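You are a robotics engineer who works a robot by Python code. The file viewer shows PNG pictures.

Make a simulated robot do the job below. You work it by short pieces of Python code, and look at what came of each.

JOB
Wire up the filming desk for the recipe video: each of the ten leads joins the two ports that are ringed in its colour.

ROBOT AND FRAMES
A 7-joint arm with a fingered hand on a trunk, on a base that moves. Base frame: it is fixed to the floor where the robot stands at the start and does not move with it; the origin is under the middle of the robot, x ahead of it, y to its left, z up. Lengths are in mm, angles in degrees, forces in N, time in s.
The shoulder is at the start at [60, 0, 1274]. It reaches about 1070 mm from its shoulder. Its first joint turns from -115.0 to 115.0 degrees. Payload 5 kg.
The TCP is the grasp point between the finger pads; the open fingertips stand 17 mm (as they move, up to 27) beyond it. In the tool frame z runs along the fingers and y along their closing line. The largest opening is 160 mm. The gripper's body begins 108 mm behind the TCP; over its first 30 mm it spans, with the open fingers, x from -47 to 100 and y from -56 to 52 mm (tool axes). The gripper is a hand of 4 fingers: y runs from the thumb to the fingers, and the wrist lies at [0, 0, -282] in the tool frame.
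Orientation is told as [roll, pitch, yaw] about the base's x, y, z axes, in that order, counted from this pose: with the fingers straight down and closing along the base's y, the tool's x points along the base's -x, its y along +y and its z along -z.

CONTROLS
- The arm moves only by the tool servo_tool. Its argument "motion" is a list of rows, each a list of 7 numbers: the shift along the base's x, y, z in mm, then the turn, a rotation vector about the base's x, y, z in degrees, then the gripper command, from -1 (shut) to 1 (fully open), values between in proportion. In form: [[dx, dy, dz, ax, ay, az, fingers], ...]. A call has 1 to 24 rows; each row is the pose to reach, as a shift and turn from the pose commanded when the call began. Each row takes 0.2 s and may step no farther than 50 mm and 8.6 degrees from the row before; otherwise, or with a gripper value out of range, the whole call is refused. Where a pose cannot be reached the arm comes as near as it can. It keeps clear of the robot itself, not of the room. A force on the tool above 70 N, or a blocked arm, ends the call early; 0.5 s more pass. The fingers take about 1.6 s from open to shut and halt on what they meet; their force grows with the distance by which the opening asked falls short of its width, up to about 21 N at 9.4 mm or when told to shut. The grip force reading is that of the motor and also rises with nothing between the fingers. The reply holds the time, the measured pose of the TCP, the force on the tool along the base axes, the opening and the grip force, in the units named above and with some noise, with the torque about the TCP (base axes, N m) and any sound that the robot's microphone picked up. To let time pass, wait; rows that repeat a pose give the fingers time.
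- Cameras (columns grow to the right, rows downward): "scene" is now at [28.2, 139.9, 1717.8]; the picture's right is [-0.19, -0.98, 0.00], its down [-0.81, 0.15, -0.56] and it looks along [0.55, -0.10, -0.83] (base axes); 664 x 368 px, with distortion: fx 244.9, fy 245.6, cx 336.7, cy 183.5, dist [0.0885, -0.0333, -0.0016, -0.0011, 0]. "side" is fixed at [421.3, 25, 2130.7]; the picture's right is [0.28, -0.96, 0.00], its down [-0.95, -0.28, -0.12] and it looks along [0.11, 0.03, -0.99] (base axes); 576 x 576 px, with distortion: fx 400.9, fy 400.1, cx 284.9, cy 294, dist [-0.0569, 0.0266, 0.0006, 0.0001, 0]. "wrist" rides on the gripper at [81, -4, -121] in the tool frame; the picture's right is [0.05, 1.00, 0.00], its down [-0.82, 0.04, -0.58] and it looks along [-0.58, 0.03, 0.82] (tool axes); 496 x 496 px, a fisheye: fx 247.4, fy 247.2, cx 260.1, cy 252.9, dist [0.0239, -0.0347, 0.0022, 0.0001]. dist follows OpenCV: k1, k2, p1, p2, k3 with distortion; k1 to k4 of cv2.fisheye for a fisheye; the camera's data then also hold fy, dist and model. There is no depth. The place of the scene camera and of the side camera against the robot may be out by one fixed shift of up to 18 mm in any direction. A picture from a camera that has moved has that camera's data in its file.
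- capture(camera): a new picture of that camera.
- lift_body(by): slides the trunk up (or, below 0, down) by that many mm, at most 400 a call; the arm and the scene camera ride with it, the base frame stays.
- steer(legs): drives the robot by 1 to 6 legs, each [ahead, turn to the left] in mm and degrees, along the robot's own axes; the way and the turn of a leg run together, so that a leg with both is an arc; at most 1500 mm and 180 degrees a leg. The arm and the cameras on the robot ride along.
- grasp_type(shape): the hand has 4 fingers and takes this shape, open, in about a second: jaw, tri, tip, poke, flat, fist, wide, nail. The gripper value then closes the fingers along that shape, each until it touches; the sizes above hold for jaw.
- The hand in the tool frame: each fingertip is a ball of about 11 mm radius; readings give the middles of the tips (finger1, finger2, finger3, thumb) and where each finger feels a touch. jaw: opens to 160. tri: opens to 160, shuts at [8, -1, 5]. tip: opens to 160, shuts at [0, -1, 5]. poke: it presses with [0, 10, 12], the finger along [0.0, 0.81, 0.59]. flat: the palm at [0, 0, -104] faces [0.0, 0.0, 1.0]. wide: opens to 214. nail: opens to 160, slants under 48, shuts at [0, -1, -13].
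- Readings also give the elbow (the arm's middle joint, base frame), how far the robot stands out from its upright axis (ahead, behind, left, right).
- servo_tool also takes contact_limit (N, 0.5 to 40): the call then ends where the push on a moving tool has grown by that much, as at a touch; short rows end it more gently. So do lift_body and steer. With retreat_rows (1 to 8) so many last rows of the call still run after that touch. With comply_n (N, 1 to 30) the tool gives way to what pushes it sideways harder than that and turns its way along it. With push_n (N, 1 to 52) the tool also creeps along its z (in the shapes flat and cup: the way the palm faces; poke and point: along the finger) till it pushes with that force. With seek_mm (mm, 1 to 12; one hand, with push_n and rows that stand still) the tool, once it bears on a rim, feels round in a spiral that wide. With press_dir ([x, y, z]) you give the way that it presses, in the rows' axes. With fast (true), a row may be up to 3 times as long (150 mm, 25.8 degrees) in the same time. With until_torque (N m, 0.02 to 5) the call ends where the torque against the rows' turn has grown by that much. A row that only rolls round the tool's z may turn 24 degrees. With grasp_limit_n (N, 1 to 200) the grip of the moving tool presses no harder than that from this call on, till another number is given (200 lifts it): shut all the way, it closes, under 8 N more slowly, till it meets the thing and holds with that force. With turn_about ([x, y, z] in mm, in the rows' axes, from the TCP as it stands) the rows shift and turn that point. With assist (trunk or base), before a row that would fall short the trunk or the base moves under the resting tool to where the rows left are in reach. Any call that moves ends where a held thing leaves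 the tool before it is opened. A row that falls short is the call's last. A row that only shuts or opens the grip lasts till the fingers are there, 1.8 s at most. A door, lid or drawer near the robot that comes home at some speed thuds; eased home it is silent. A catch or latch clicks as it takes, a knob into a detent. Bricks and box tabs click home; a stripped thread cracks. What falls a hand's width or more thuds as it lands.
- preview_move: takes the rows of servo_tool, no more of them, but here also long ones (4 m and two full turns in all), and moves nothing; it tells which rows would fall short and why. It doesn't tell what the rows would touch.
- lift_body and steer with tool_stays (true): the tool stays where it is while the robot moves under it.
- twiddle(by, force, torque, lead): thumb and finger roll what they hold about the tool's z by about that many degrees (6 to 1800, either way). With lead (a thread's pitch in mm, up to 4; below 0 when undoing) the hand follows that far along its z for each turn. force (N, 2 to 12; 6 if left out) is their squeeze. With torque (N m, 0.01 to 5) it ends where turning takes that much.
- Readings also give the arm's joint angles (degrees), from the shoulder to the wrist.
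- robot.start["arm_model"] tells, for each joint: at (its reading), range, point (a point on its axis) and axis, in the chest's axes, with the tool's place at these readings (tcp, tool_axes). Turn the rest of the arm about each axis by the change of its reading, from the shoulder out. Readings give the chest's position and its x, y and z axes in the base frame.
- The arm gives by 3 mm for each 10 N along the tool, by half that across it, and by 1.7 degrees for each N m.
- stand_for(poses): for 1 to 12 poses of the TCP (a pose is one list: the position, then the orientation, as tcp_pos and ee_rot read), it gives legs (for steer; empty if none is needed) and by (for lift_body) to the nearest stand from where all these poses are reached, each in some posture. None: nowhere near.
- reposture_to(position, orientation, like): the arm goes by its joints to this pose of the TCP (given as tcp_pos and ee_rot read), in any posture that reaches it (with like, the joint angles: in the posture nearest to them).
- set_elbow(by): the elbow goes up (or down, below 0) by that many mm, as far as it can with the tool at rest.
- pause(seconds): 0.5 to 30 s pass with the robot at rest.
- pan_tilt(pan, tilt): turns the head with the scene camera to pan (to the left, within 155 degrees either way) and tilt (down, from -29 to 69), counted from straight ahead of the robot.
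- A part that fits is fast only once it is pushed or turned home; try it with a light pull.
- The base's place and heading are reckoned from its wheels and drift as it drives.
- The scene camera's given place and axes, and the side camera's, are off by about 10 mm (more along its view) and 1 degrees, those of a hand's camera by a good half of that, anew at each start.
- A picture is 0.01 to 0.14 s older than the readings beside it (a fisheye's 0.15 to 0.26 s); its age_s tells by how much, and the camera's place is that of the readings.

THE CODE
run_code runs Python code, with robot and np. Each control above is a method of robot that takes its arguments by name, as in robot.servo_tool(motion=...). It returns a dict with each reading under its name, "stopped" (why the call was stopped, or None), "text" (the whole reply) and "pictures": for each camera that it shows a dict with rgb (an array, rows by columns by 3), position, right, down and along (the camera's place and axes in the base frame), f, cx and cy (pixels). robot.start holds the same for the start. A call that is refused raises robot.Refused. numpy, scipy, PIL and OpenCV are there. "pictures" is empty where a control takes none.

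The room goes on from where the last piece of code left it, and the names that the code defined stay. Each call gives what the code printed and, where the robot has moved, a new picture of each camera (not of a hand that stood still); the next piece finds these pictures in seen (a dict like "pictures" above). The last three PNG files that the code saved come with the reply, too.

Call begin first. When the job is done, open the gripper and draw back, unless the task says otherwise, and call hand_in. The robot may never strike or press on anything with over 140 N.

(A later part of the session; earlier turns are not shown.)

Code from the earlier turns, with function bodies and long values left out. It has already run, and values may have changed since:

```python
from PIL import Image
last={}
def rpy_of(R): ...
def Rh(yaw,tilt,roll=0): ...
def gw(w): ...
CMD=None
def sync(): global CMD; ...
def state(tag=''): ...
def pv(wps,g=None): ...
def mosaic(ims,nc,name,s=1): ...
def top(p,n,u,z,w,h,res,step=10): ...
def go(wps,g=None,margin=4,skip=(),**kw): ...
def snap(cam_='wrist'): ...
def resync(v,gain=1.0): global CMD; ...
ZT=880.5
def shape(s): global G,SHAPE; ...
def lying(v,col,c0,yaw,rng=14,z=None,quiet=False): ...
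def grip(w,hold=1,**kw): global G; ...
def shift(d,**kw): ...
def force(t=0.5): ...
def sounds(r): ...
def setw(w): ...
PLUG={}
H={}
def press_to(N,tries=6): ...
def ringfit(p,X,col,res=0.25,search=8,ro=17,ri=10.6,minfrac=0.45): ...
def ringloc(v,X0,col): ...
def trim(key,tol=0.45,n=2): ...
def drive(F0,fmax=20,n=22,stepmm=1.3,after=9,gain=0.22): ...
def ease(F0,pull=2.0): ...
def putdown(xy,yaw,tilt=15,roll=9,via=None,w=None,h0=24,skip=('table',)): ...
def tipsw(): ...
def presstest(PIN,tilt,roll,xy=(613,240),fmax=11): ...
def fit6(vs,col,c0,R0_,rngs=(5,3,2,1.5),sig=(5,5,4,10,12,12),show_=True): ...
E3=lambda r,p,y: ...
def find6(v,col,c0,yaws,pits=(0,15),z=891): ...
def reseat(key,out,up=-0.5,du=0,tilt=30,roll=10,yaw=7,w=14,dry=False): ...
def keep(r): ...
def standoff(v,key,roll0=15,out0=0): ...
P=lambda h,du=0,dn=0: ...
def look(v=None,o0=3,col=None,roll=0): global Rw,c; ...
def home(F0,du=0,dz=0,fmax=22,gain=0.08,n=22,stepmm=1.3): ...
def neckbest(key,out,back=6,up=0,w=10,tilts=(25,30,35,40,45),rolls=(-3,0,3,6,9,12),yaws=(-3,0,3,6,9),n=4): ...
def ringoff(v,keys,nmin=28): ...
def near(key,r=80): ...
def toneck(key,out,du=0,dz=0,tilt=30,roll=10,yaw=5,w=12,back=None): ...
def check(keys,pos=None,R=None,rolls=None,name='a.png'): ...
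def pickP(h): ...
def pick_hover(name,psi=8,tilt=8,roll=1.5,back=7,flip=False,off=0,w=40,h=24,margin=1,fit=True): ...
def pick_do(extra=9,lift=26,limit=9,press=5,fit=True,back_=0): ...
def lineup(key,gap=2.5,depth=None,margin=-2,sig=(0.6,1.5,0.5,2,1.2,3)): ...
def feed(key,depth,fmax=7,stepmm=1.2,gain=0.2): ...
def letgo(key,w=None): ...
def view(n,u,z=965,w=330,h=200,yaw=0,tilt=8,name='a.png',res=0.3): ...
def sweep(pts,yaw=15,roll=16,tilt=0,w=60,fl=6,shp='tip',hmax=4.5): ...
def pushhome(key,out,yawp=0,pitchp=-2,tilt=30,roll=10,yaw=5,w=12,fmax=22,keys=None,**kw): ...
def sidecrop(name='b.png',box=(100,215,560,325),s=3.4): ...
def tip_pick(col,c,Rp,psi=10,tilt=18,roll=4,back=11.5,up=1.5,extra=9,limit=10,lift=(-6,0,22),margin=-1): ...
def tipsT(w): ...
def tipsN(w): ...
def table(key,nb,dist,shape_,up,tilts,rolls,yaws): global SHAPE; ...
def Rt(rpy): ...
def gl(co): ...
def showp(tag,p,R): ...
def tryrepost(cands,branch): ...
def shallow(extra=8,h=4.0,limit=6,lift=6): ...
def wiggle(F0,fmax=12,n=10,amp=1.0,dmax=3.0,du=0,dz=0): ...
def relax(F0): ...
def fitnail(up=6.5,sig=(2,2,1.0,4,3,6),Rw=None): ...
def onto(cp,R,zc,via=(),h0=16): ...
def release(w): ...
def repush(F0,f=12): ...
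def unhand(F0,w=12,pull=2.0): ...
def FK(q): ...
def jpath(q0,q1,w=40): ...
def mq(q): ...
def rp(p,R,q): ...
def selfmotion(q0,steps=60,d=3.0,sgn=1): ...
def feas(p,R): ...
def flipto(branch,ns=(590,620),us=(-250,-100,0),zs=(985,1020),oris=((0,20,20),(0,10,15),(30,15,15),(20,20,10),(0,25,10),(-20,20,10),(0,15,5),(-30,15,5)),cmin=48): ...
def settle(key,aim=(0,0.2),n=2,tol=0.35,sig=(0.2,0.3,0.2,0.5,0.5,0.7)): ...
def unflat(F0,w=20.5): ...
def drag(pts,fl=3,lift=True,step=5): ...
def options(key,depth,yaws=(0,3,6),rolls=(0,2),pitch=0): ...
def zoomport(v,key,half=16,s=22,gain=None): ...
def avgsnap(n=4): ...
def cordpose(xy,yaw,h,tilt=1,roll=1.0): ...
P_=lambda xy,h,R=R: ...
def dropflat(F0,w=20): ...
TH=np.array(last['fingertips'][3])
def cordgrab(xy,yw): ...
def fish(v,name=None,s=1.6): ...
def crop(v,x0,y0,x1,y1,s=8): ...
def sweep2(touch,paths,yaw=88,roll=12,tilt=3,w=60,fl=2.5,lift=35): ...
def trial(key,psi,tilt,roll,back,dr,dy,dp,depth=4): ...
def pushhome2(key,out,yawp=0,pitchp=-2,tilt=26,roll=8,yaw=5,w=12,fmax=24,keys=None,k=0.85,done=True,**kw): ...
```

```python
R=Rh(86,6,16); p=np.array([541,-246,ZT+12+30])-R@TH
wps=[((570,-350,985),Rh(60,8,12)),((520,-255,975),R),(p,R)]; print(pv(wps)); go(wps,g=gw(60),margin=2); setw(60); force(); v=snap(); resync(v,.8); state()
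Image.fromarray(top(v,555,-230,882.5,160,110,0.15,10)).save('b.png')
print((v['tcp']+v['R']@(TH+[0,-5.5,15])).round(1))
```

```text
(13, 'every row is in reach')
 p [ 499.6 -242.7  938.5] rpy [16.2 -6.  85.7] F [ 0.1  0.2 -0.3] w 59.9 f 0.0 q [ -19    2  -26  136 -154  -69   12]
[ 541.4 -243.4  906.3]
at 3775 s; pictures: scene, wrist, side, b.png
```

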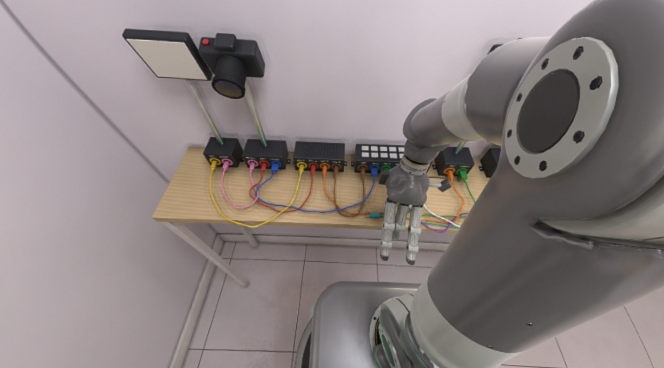

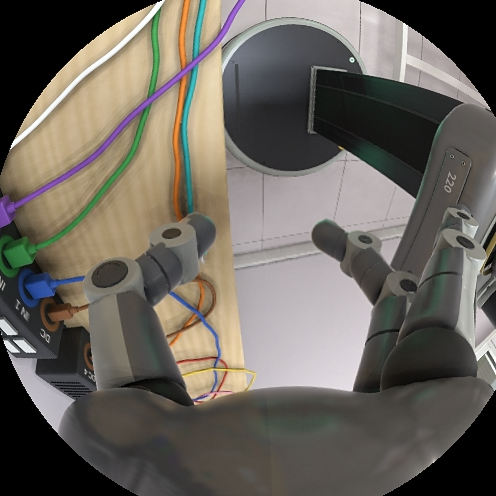

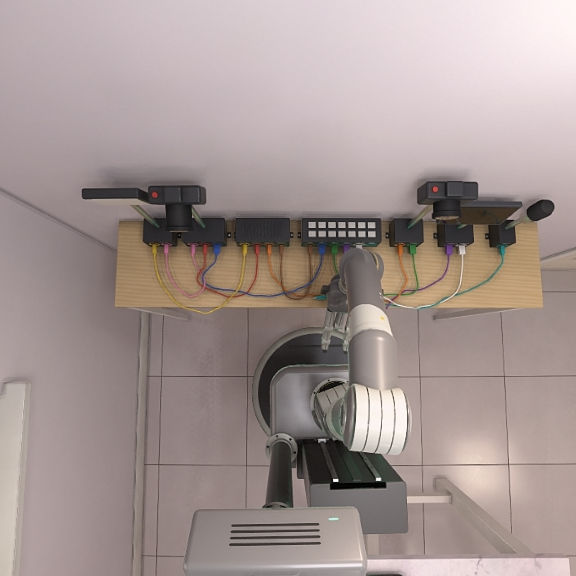

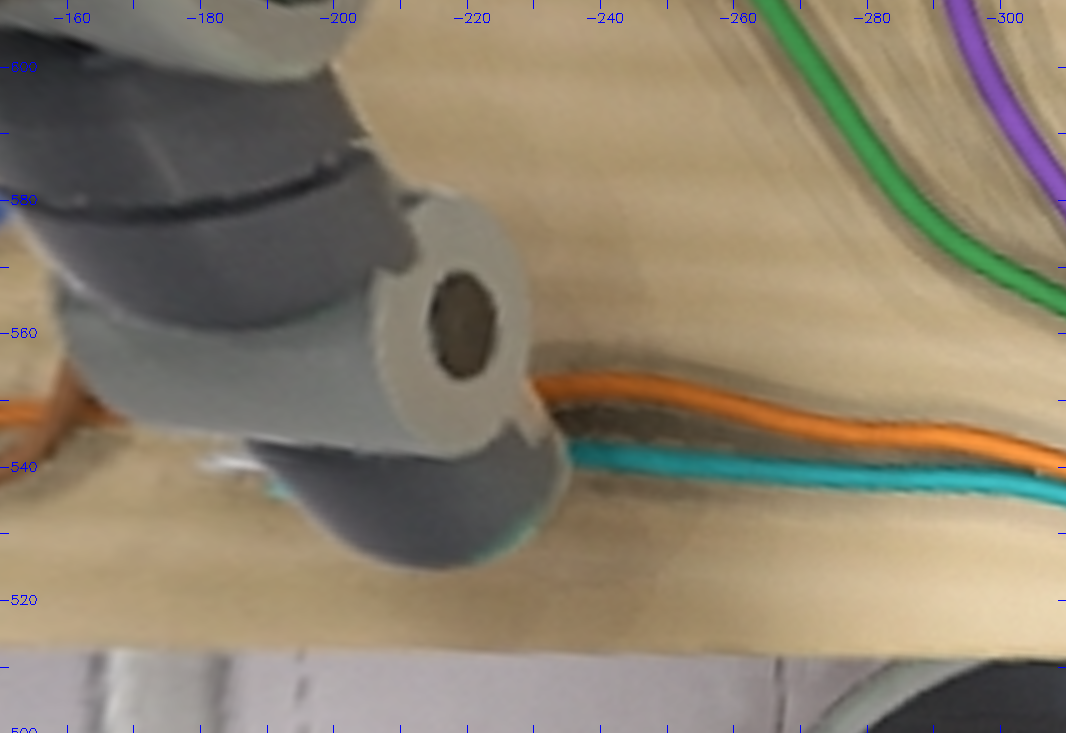

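```python
vs=sweep2((546.7,-246),[],yaw=86,roll=16,tilt=6,dz0=1.2,lift=1.2)
p0=CMD[0].copy(); R=CMD[1]
r=go([(p0+[22,3,0],R),(p0+[52,20,0],R)],step=4,margin=None,contact_limit=2.5); v1=snap(); state('swept')
go([(CMD[0]+[0,0,35],R)],step=8,margin=None,check=False)
go([((560,-225,975),Rh(80,8,6))],margin=2); setw(110); force(); v=snap(); resync(v,.8)
Image.fromarray(top(v,565,-220,885,220,140,0.2,10)).save('b.png')
```

```text
thumb down at 2.1 [-0.3  0.3  2. ]
swept p [ 557.9 -224.1  914.9] rpy [16.2 -6.  85.9] F [-0.1  0.2  0.1] w 59.7 f 0.0 q [ -19   13  -24  128 -149  -68    9]
at 3792 s; pictures: scene, wrist, side, b.png
```

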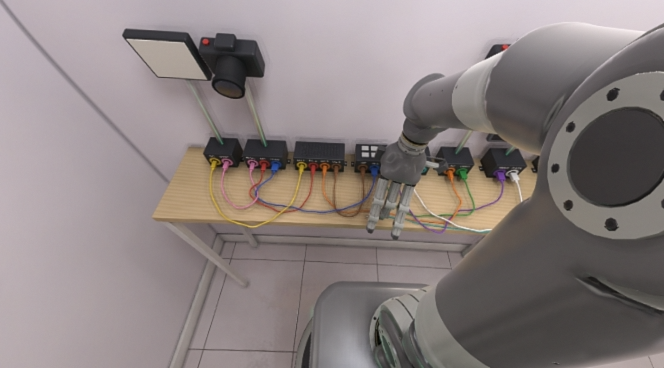

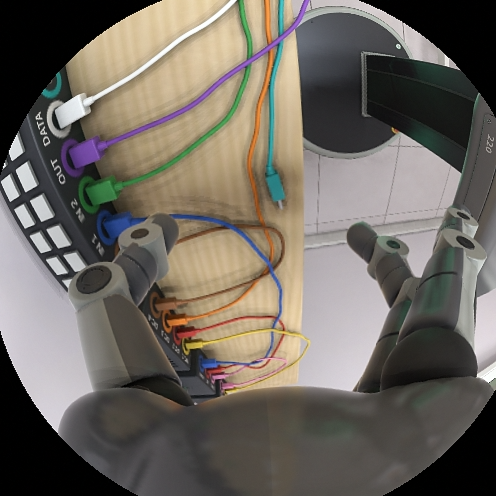

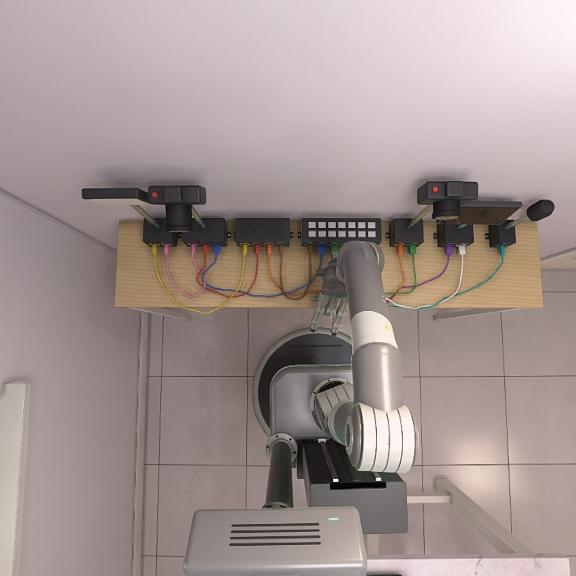

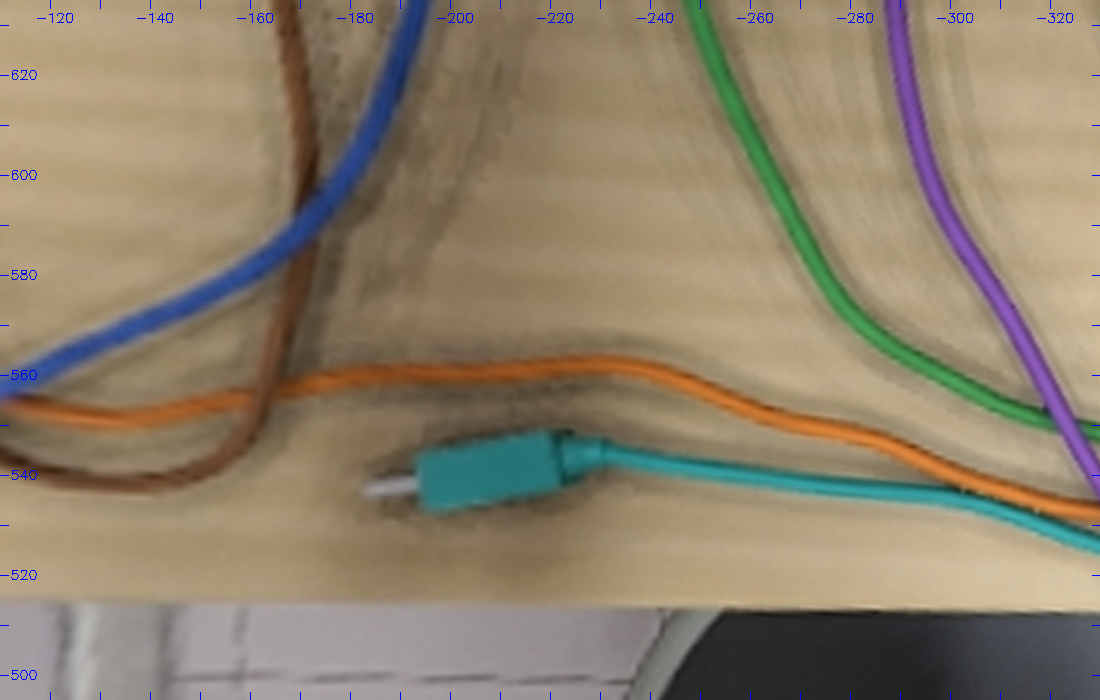

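```python
setw(60); vs=sweep2((551,-240),[],yaw=86,roll=16,tilt=6,dz0=1.0,lift=1.0)
p0=CMD[0].copy(); R=CMD[1]
r=go([(p0+[22,6,0],R),(p0+[50,16,0],R),(p0+[76,16,0],R)],step=4,margin=None,contact_limit=2.5); v1=snap(); state('swept')
go([(CMD[0]+[-40,0,0],R)],step=4,margin=None,contact_limit=2.5)
go([(CMD[0]+[0,0,35],R)],step=8,margin=None,check=False)
go([((560,-225,975),Rh(80,8,6))],margin=2); setw(110); force(); v=snap(); resync(v,.8)
Image.fromarray(np.vstack([top(x,575,-220,885,220,140,0.2,10) for x in (v1,v)])).save('b.png')
```

```text
thumb down at 2.8 [ 0.1 -0.1  0.9]
swept p [ 586.1 -223.4  913.7] rpy [15.9 -6.1 85.8] F [-0.2  0.2 -0. ] w 60.6 f 0.1 q [ -18   16  -23  123 -147  -70    9]
at 3812 s; pictures: scene, wrist, side, b.png
```

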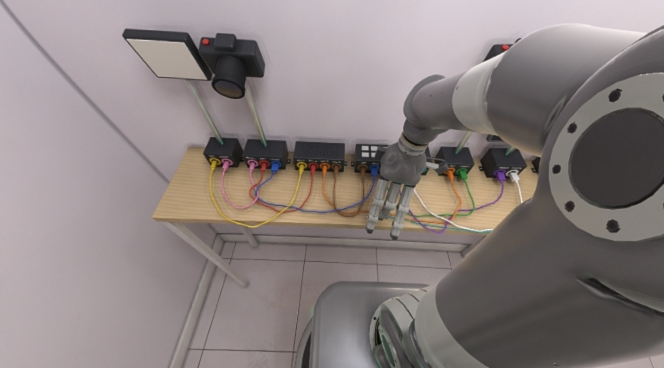

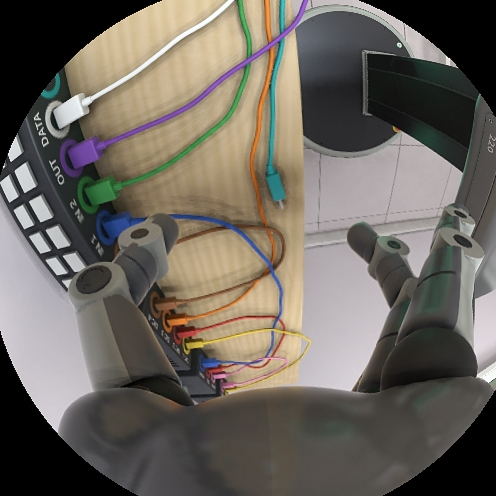

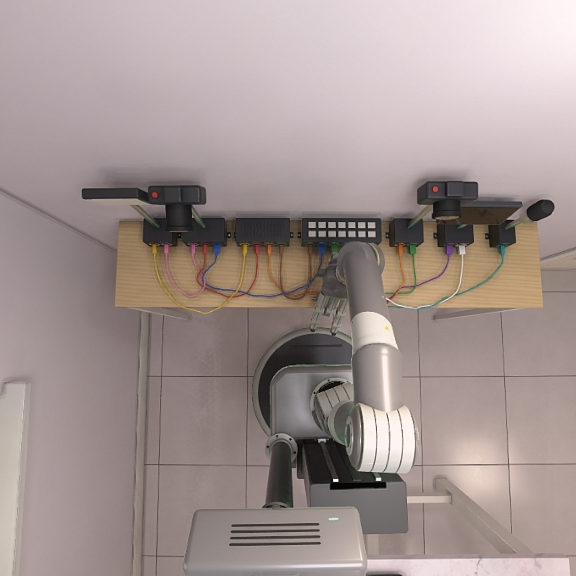

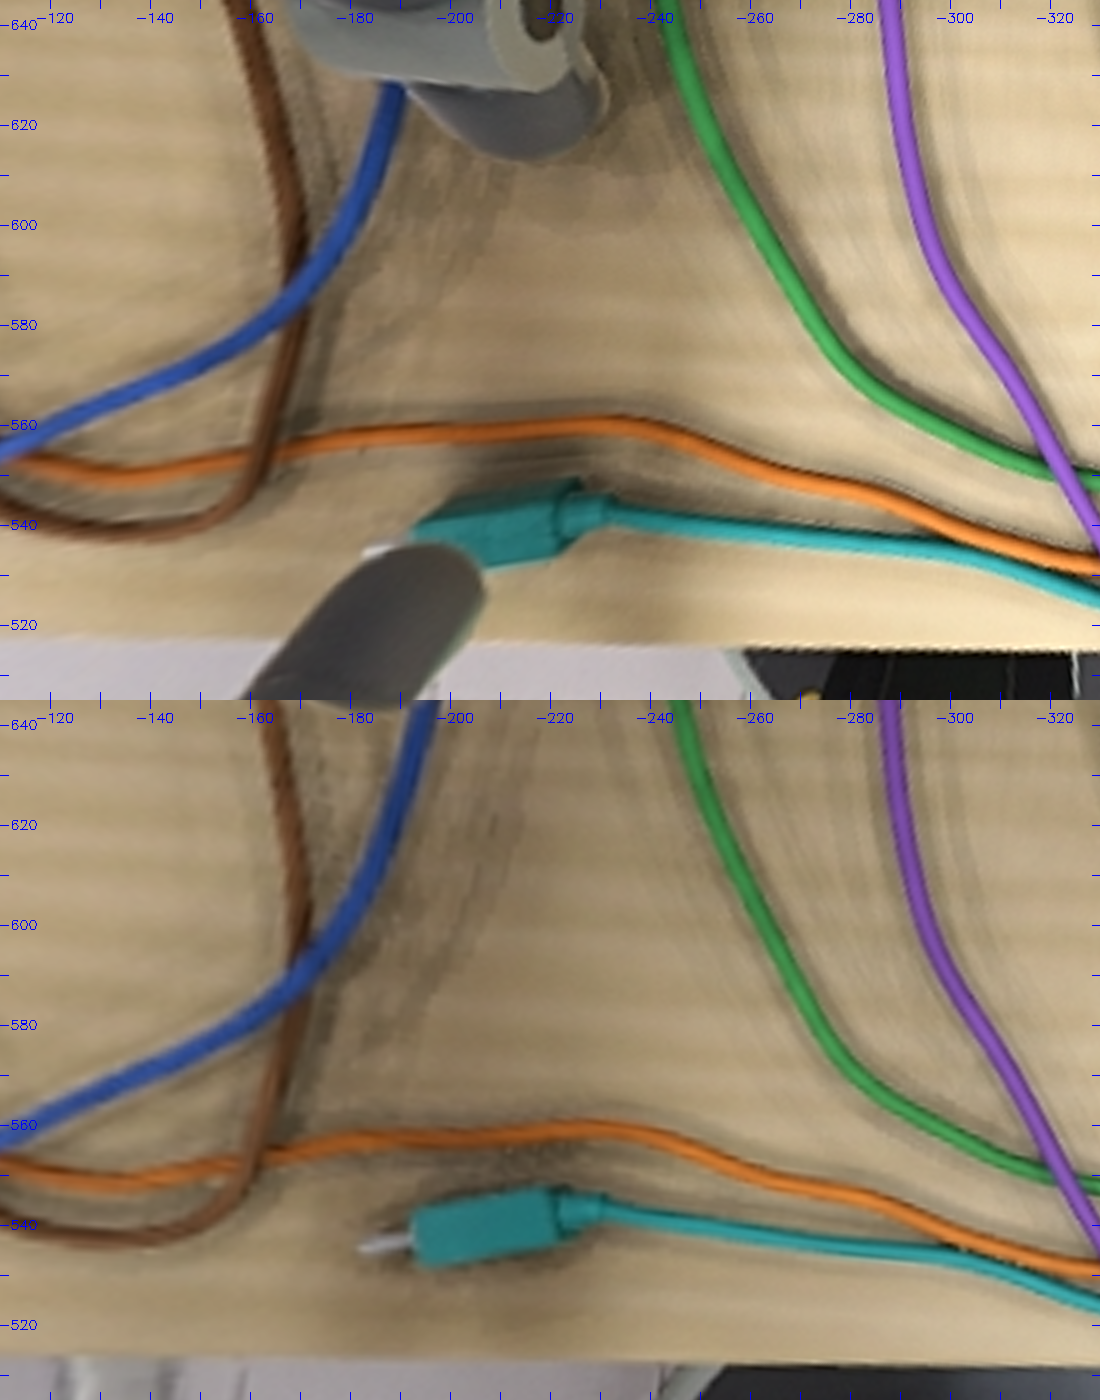

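```python
print(feas(np.array([551,-240,ZT+15])-Rh(62,2,12)@TH,Rh(62,2,12)))
setw(60); vs=sweep2((548.5,-238),[],yaw=62,roll=12,tilt=2,dz0=0.0,lift=-0.2)
p0=CMD[0].copy(); R=CMD[1]; print(force().round(1))
r=go([(p0+[22,6,0],R),(p0+[44,14,0],R)],step=4,margin=None,contact_limit=3); v1=snap(); state('swept')
Image.fromarray(top(v1,575,-220,885,220,140,0.2,10)).save('b.png')
```

```text
{1: np.float64(-2.390095648329009), -1: np.float64(7.694183348320678)}
thumb down at 3.1 [ 0.2 -0.6  2. ]
[0.1 0.5 0.4]
STOP stopped in row 7: the force on the tool changed by as much as was asked; the commanded pose now lies on the row's line, as far along as the tool got []
swept p [ 529.3 -211.4  909.9] rpy [11.7 -2.3 62. ] F [0.6 0.9 2.3] w 59.8 f 0.1 q [ -19    5  -21  137 -153  -57   32]
at 3824 s; pictures: scene, wrist, side, b.png
```

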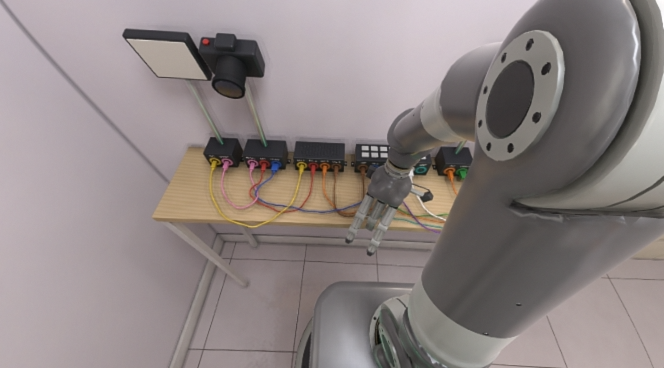

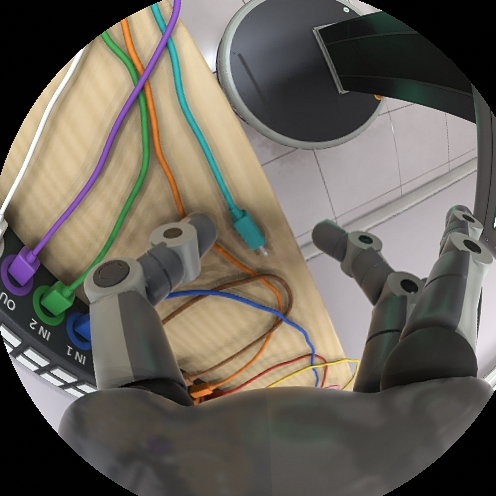

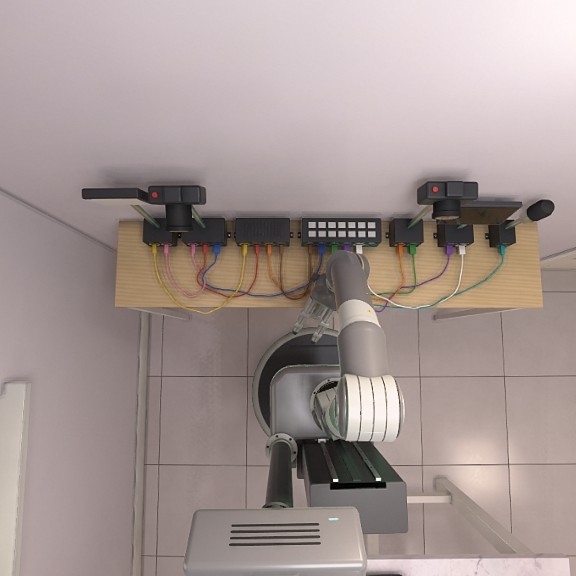

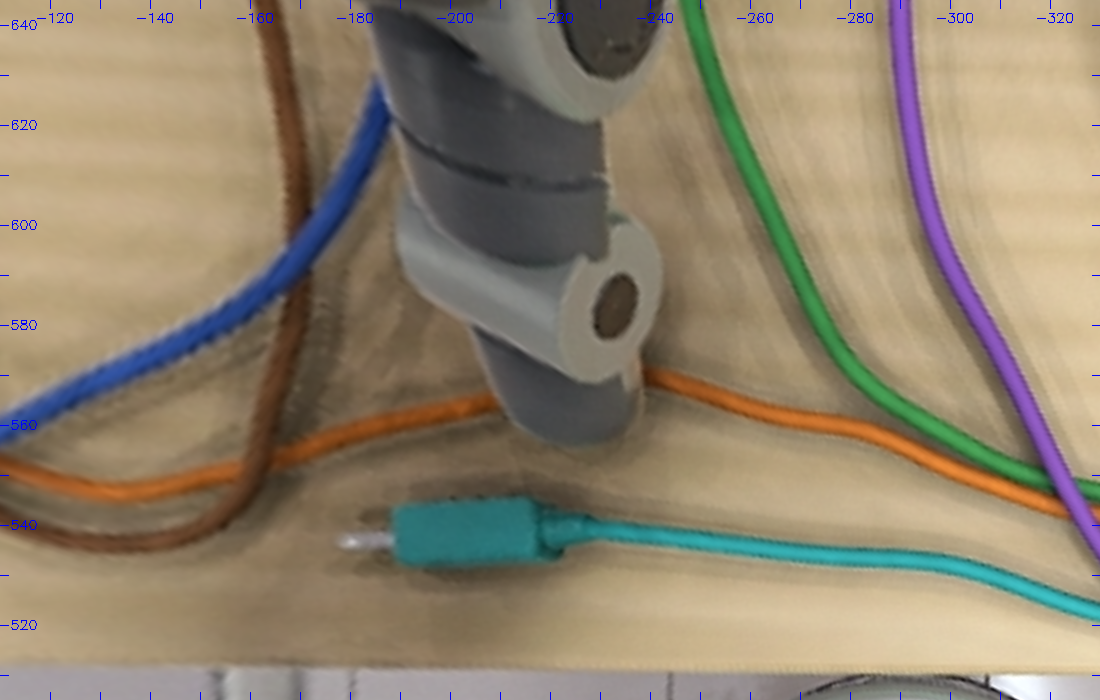

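```python
p0=CMD[0].copy()
r=go([(p0+[18,6,0.3],R),(p0+[38,10,0.3],R)],step=4,margin=None,contact_limit=4); v1=snap(); state('swept')
go([(CMD[0]+[-3,0,35],R)],step=6,margin=None,check=False)
go([((560,-225,975),Rh(80,8,6))],margin=2); setw(110); force(); v=snap(); resync(v,.8)
Image.fromarray(np.vstack([top(x,575,-220,885,220,140,0.2,10) for x in (v1,v)])).save('b.png')
```

```text
STOP stopped in row 3: the force on the tool changed by as much as was asked; the commanded pose now lies on the row's line, as far along as the tool got []
swept p [ 533.8 -210.9  909.4] rpy [11.8 -2.  61.9] F [-0.1  0.4  4.2] w 60.2 f 0.1 q [ -19    5  -21  137 -153  -57   33]
at 3833 s; pictures: scene, wrist, side, b.png
```

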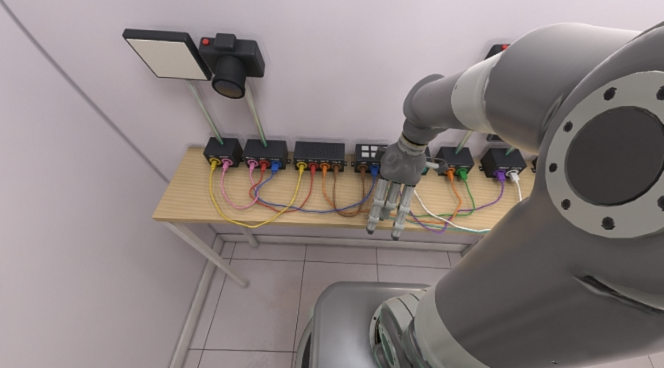

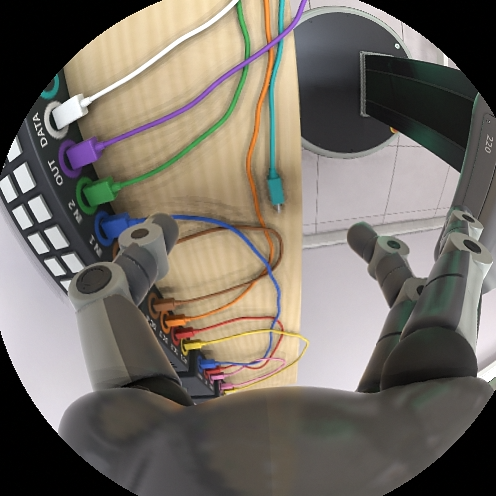

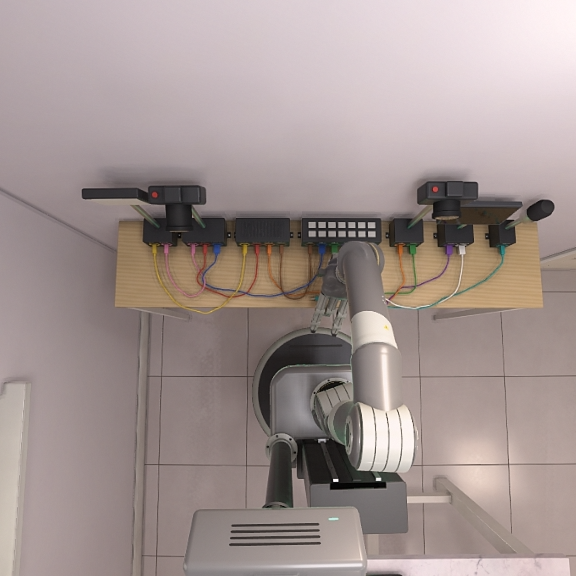

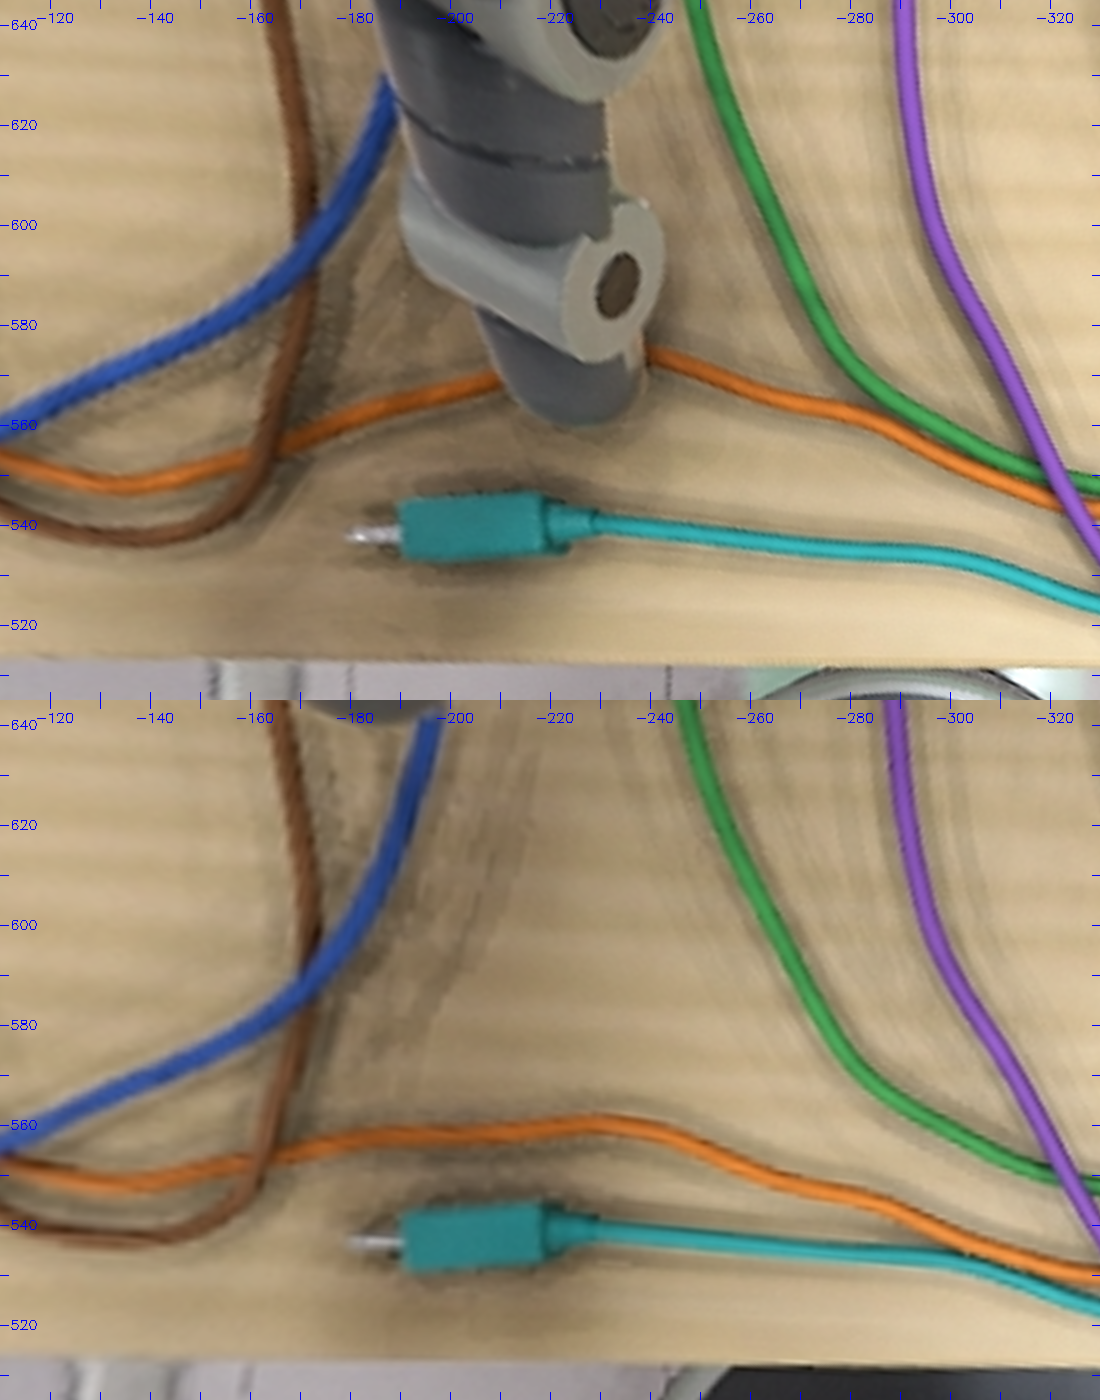

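```python
c,yaw,ov=lying(v,'teal',(538,-206),92); PLUG['teal L']=(c,yaw)
shape('nail'); setw(34)
v,ov=pick_hover('teal L',psi=0,tilt=3,roll=1.0,back=2,w=30); mosaic([ov],1,'b.png')
ims=shallow(extra=6,h=4.3,limit=4,lift=0.6); mosaic(ims,2,'a.png')
```

```text
teal lying at [ 538.  -208.4  886.1] yaw 93.6 cover 0.8 n 46 med 0.1
teal lying at [ 538.8 -208.3  886.1] yaw 93.3 cover 0.86 n 46 med 0.14
hover p [ 536.8 -208.2  903.6] rpy [ 1.1 -3.5 93.3] F [-0.3  0.3  0.2] w 29.5 f 0.1 q [ -21    0  -18  142 -163  -45    7]
{}
pinch height 16.3 off [-3.2  0.1 10.7] [-0.   0.2  0.1]
shut p [ 539.  -210.4  885.1] rpy [ 1.1 -2.9 93.3] F [-0.1  0.   1.7] w 6.6 f 4.2 q [ -20    4  -18  143 -162  -41    4]
   tips [[29.9, 107.0, -1.4], [-0.2, 13.1, -11.8], [-29.8, 106.5, -2.4], [-0.7, -15.6, -14.1]]
   f2 at [1.8, 4.8, -5.0] rel [ 2.  -8.3  6.8] world [ 534.5 -212.8  890.1]
   th at [-1.1, -6.3, -6.8] rel [-0.4  9.3  7.3] world [ 545.4 -209.3  891.8]
up p [ 539.  -210.4  885.1] rpy [ 1.1 -2.9 93.3] F [-0.4 -0.2  3.1] w 6.6 f 4.2 q [ -20    4  -18  143 -162  -41    4]
   tips [[29.6, 106.1, -1.3], [-0.2, 13.1, -11.8], [-30.6, 106.1, -0.9], [-0.7, -15.6, -14.1]]
   f2 at [1.7, 5.0, -5.5] rel [ 1.9 -8.1  6.3] world [ 534.3 -212.7  890.6]
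   th at [-0.6, -6.9, -6.7] rel [0.1 8.7 7.4] world [ 546.  -209.7  891.7]
at 3846 s; pictures: scene, wrist, side, b.png, a.png
```

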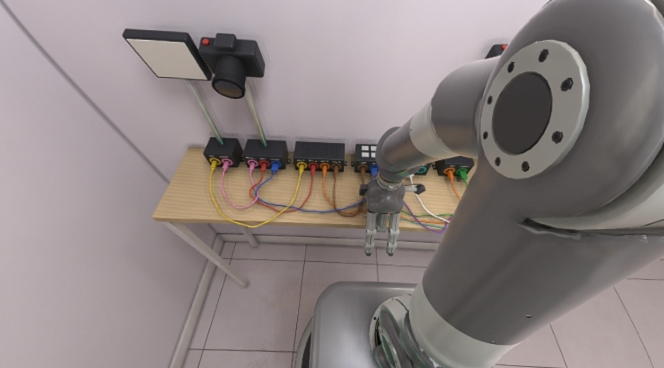

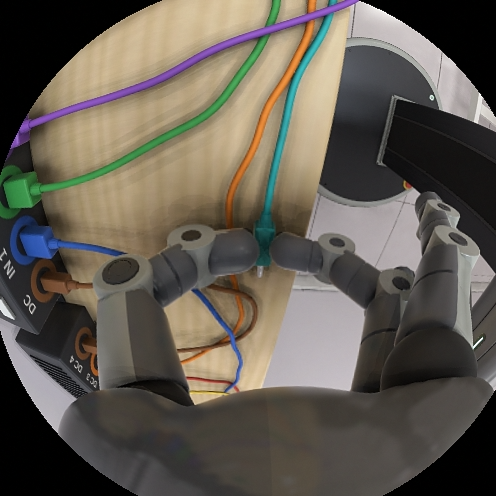

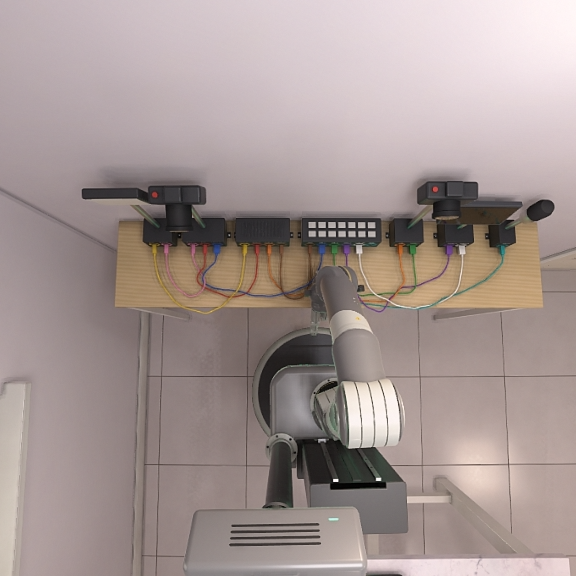

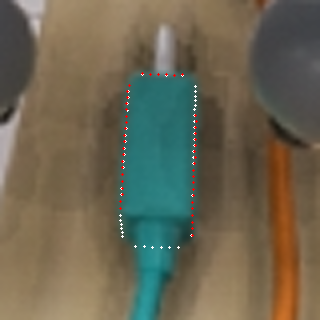

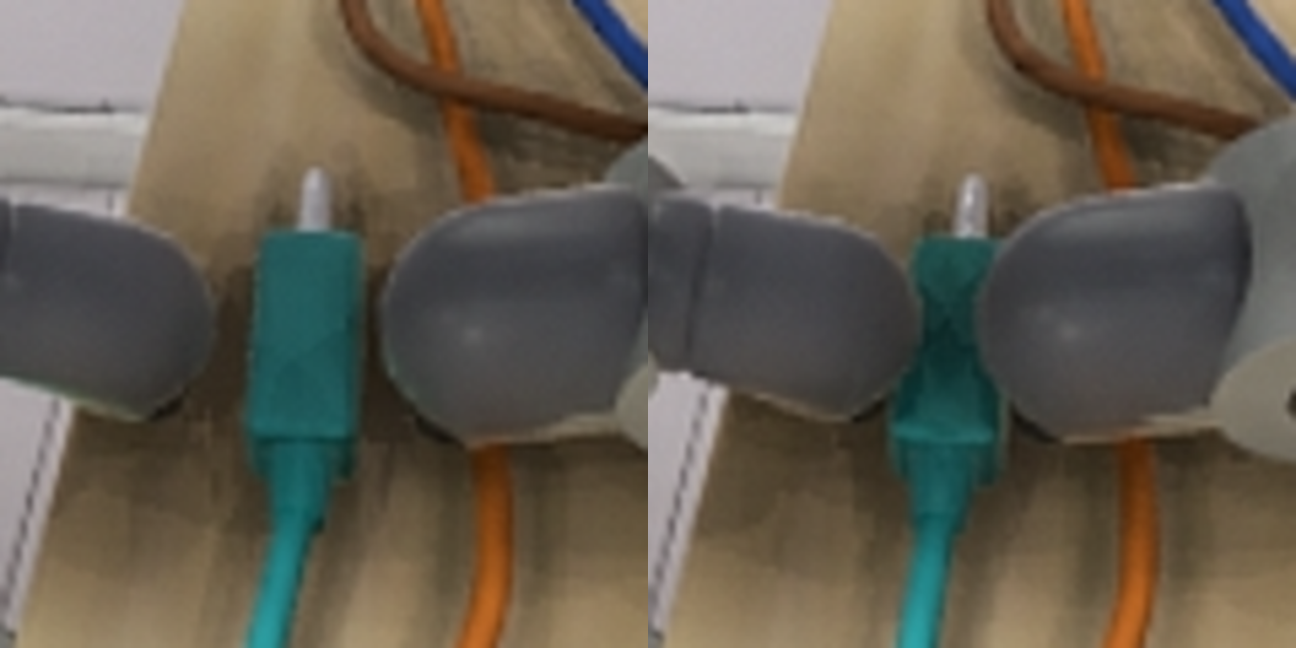

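```python
print(state())
```

```text
 p [ 539.  -210.4  885.1] rpy [ 1.1 -2.9 93.3] F [-0.4 -0.2  3.1] w 6.6 f 4.2 q [ -20    4  -18  143 -162  -41    4]
None
at 3846 s; pictures: none, as the robot has not moved
```

```python
shift([0,0,1.6]); print(force().round(1))
shift([-8,0,0],step=2); print(force().round(1))
r=shift([0,0,-1.0]); print(force().round(1))
grip(22,hold=2); sounds(last); sync()
go([(CMD[0]+[0,0,24],CMD[1])],step=6,margin=None,check=False); setw(40); v=snap(); resync(v,.8); state('up')
c,yaw,ov=lying(v,'teal',np.array([531,-208.3,886]),93); PLUG['teal L']=(c,yaw)
Image.fromarray(top(v,560,-215,886,220,160,0.25,20)).save('a.png')
mosaic([ov],1,'b.png')
```

```text
[ 0.1 -0.2  1.3]
[0.4 0.1 0. ]
[-0.6  0.   2. ]
up p [ 530.7 -209.7  908.2] rpy [ 1.1 -2.9 93.3] F [ 0.3 -0.1 -0.1] w 38.3 f 0.2 q [ -21   -1  -18  143 -164  -46    9]
teal lying at [ 530.6 -206.8  886.1] yaw 93.2 cover 0.84 n 46 med 0.08
at 3854 s; pictures: scene, wrist, side, a.png, b.png
```

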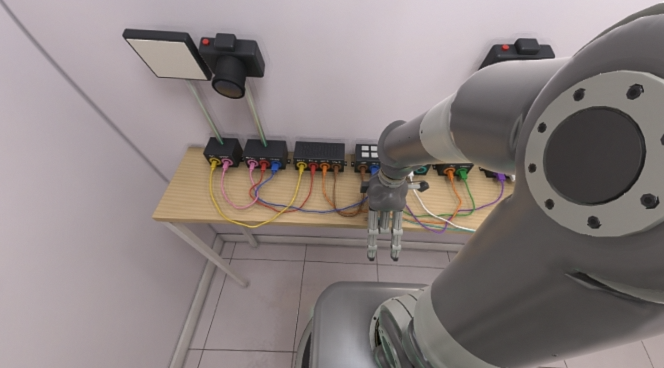

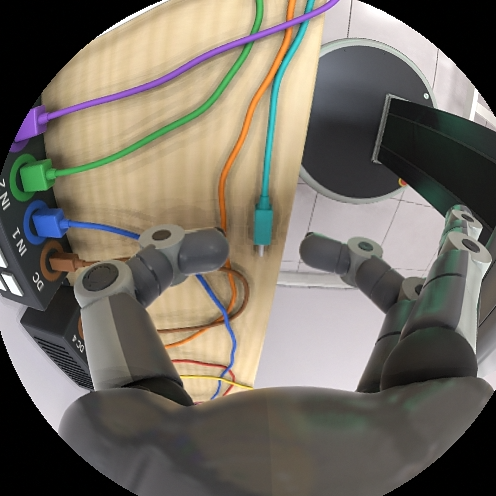

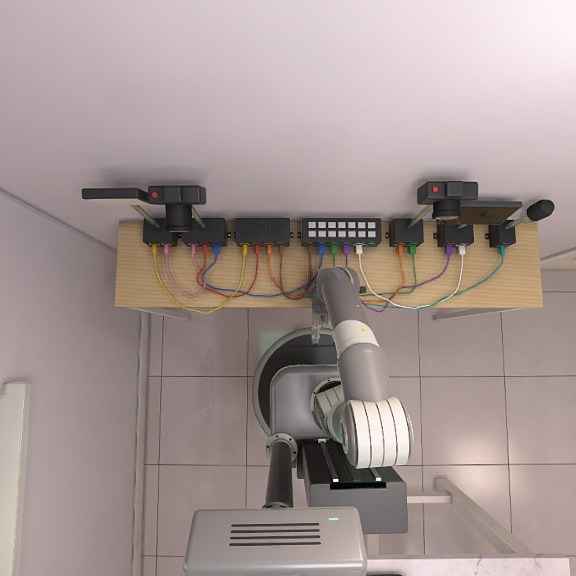

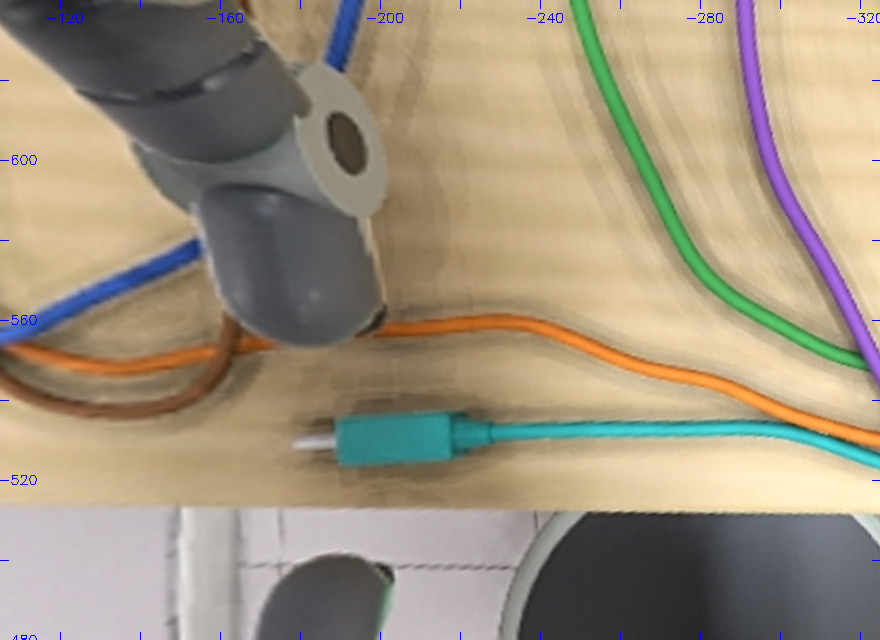

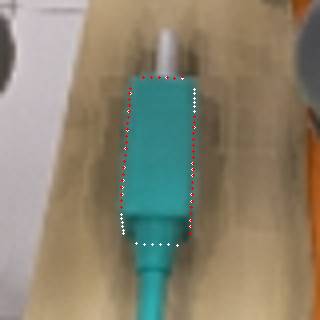

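```python
c,yaw=PLUG['teal L']
for psi in (0,5,10,14):
    for tilt in (3,5,8):
        H.update(name='teal L',col='teal',psi=psi,tilt=tilt,roll=1,back=8,flip=False,off=0)
        p,R=pickP(0); print(psi,tilt,p.round(1),rpy_of(R).round(0),feas(p,R),pv([pickP(12),pickP(0)])[1][:80])
print(last['joints'] if 'joints' in last else [k for k in last.keys()])
```

```text
0 3 [ 529.7 -214.2  878.9] [ 1. -3. 93.] {1: np.float64(2.697534710497507), -1: np.float64(2.3147471345226904)} every row is in reach
0 5 [ 529.6 -213.8  879. ] [ 1. -5. 93.] {1: np.float64(2.7128310389263106), -1: np.float64(2.6868454832547286)} every row is in reach
0 8 [ 529.6 -213.1  879. ] [ 1. -8. 93.] {1: np.float64(2.800928772455336), -1: np.float64(2.77502126248163)} every row is in reach
5 3 [ 529.6 -214.3  878.9] [ 1. -3. 98.] {1: np.float64(2.8845938937006395), -1: np.float64(2.284902159579133)} every row is in reach
5 5 [ 529.6 -213.9  879. ] [ 1. -5. 98.] {1: np.float64(3.027614495460398), -1: np.float64(3.00036337607537)} every row is in reach
5 8 [ 529.5 -213.2  879. ] [ 1. -8. 98.] {1: np.float64(3.3001484745650487), -1: np.float64(3.2740656778889843)} every row is in reach
10 3 [ 529.6 -214.5  878.9] [  1.  -3. 103.] {1: np.float64(3.0687628687777533), -1: np.float64(2.2140491044463317)} every row is in reach
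10 5 [ 529.5 -214.   879. ] [  1.  -5. 103.] {1: np.float64(3.334293514942715), -1: np.float64(3.3066839315542325)} every row is in reach
10 8 [ 529.3 -213.4  879. ] [  1.  -8. 103.] {1: np.float64(3.788068861663703), -1: np.float64(3.762739574042371)} every row is in reach
14 3 [ 529.6 -214.6  878.9] [  1.  -3. 107.] {1: np.float64(3.2104563656795335), -1: np.float64(2.1288913210592284)} every row is in reach
14 5 [ 529.4 -214.1  879. ] [  1.  -5. 107.] {1: np.float64(3.57099136323518), -1: np.float64(3.5450767056250925)} every row is in reach
14 8 [ 529.2 -213.5  879. ] [  1.  -8. 107.] {1: np.float64(4.16962922876445), -1: np.float64(4.143913937187335)} every row is in reach
['stopped', 'text', 'clock', 'tcp_pos', 'ee_rot', 'wrist_force', 'mean force', 'moment', 'grip_width', 'finger_force', 'shape', 'fingertips', 'joint angles', 'elbow', 'trunk travel left (down, up)', 'robot x, y, heading', 'stands out', 'chest position', 'chest axes', 'head pan, tilt', 'pictures']
at 3854 s; pictures: scene, wrist, side
```

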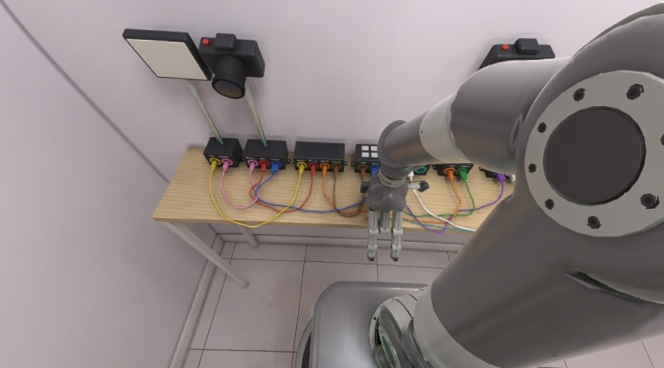

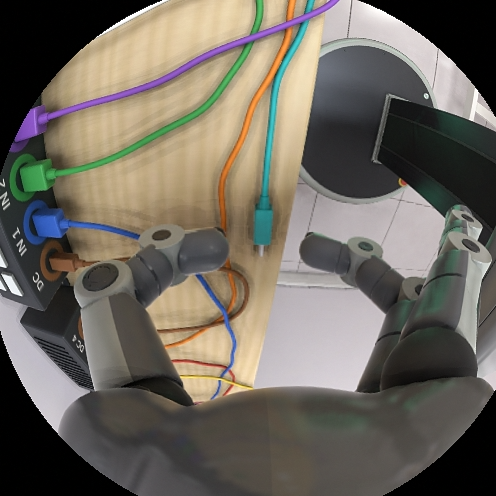

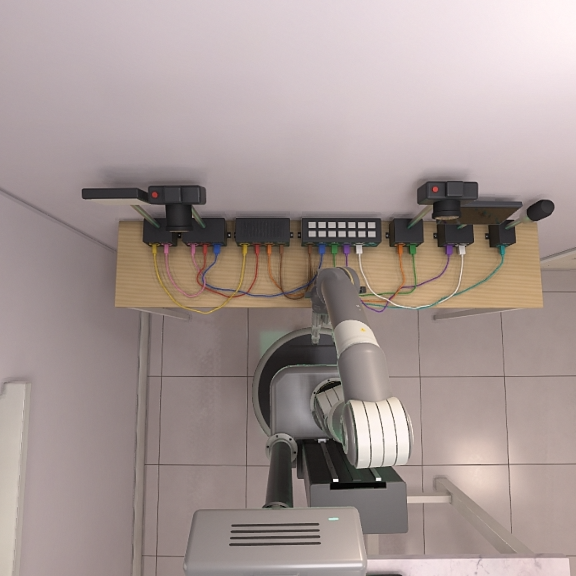

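```python
v,ov=pick_hover('teal L',psi=12,tilt=6,roll=1,back=8,h=22,margin=0)
ims=pick_do(extra=6,press=6,lift=14)
mosaic(ims,len(ims),'a.png',0.8)
```

```text
teal lying at [ 531.8 -208.4  886.1] yaw 92.7 cover 0.76 n 46 med 0.34
hover p [ 531.2 -214.9  900.3] rpy [  0.6  -6.2 105. ] F [ 0.2 -0.   0.2] w 38.3 f 0.1 q [ -19    1  -20  143 -158  -46  -11]
{}
down: pinch height 12.0 off [-7.3 -0.5  6.4]
lifted p [ 531.3 -214.8  892.2] rpy [  1.1  -5.9 104.5] F [ 0.4 -0.2  0.1] w 6.4 f 8.6 q [ -19    2  -20  143 -158  -44  -12]
teal held: d [-0.8  0.2 -0.1 -2.8  0.4 -2.5] n 44 10 med 0.22 rpy [-2.6  0.3 97.3] pinch [-7.1 -0.2  5.7]
skew 7.5
at 3867 s; pictures: scene, wrist, side, a.png
```

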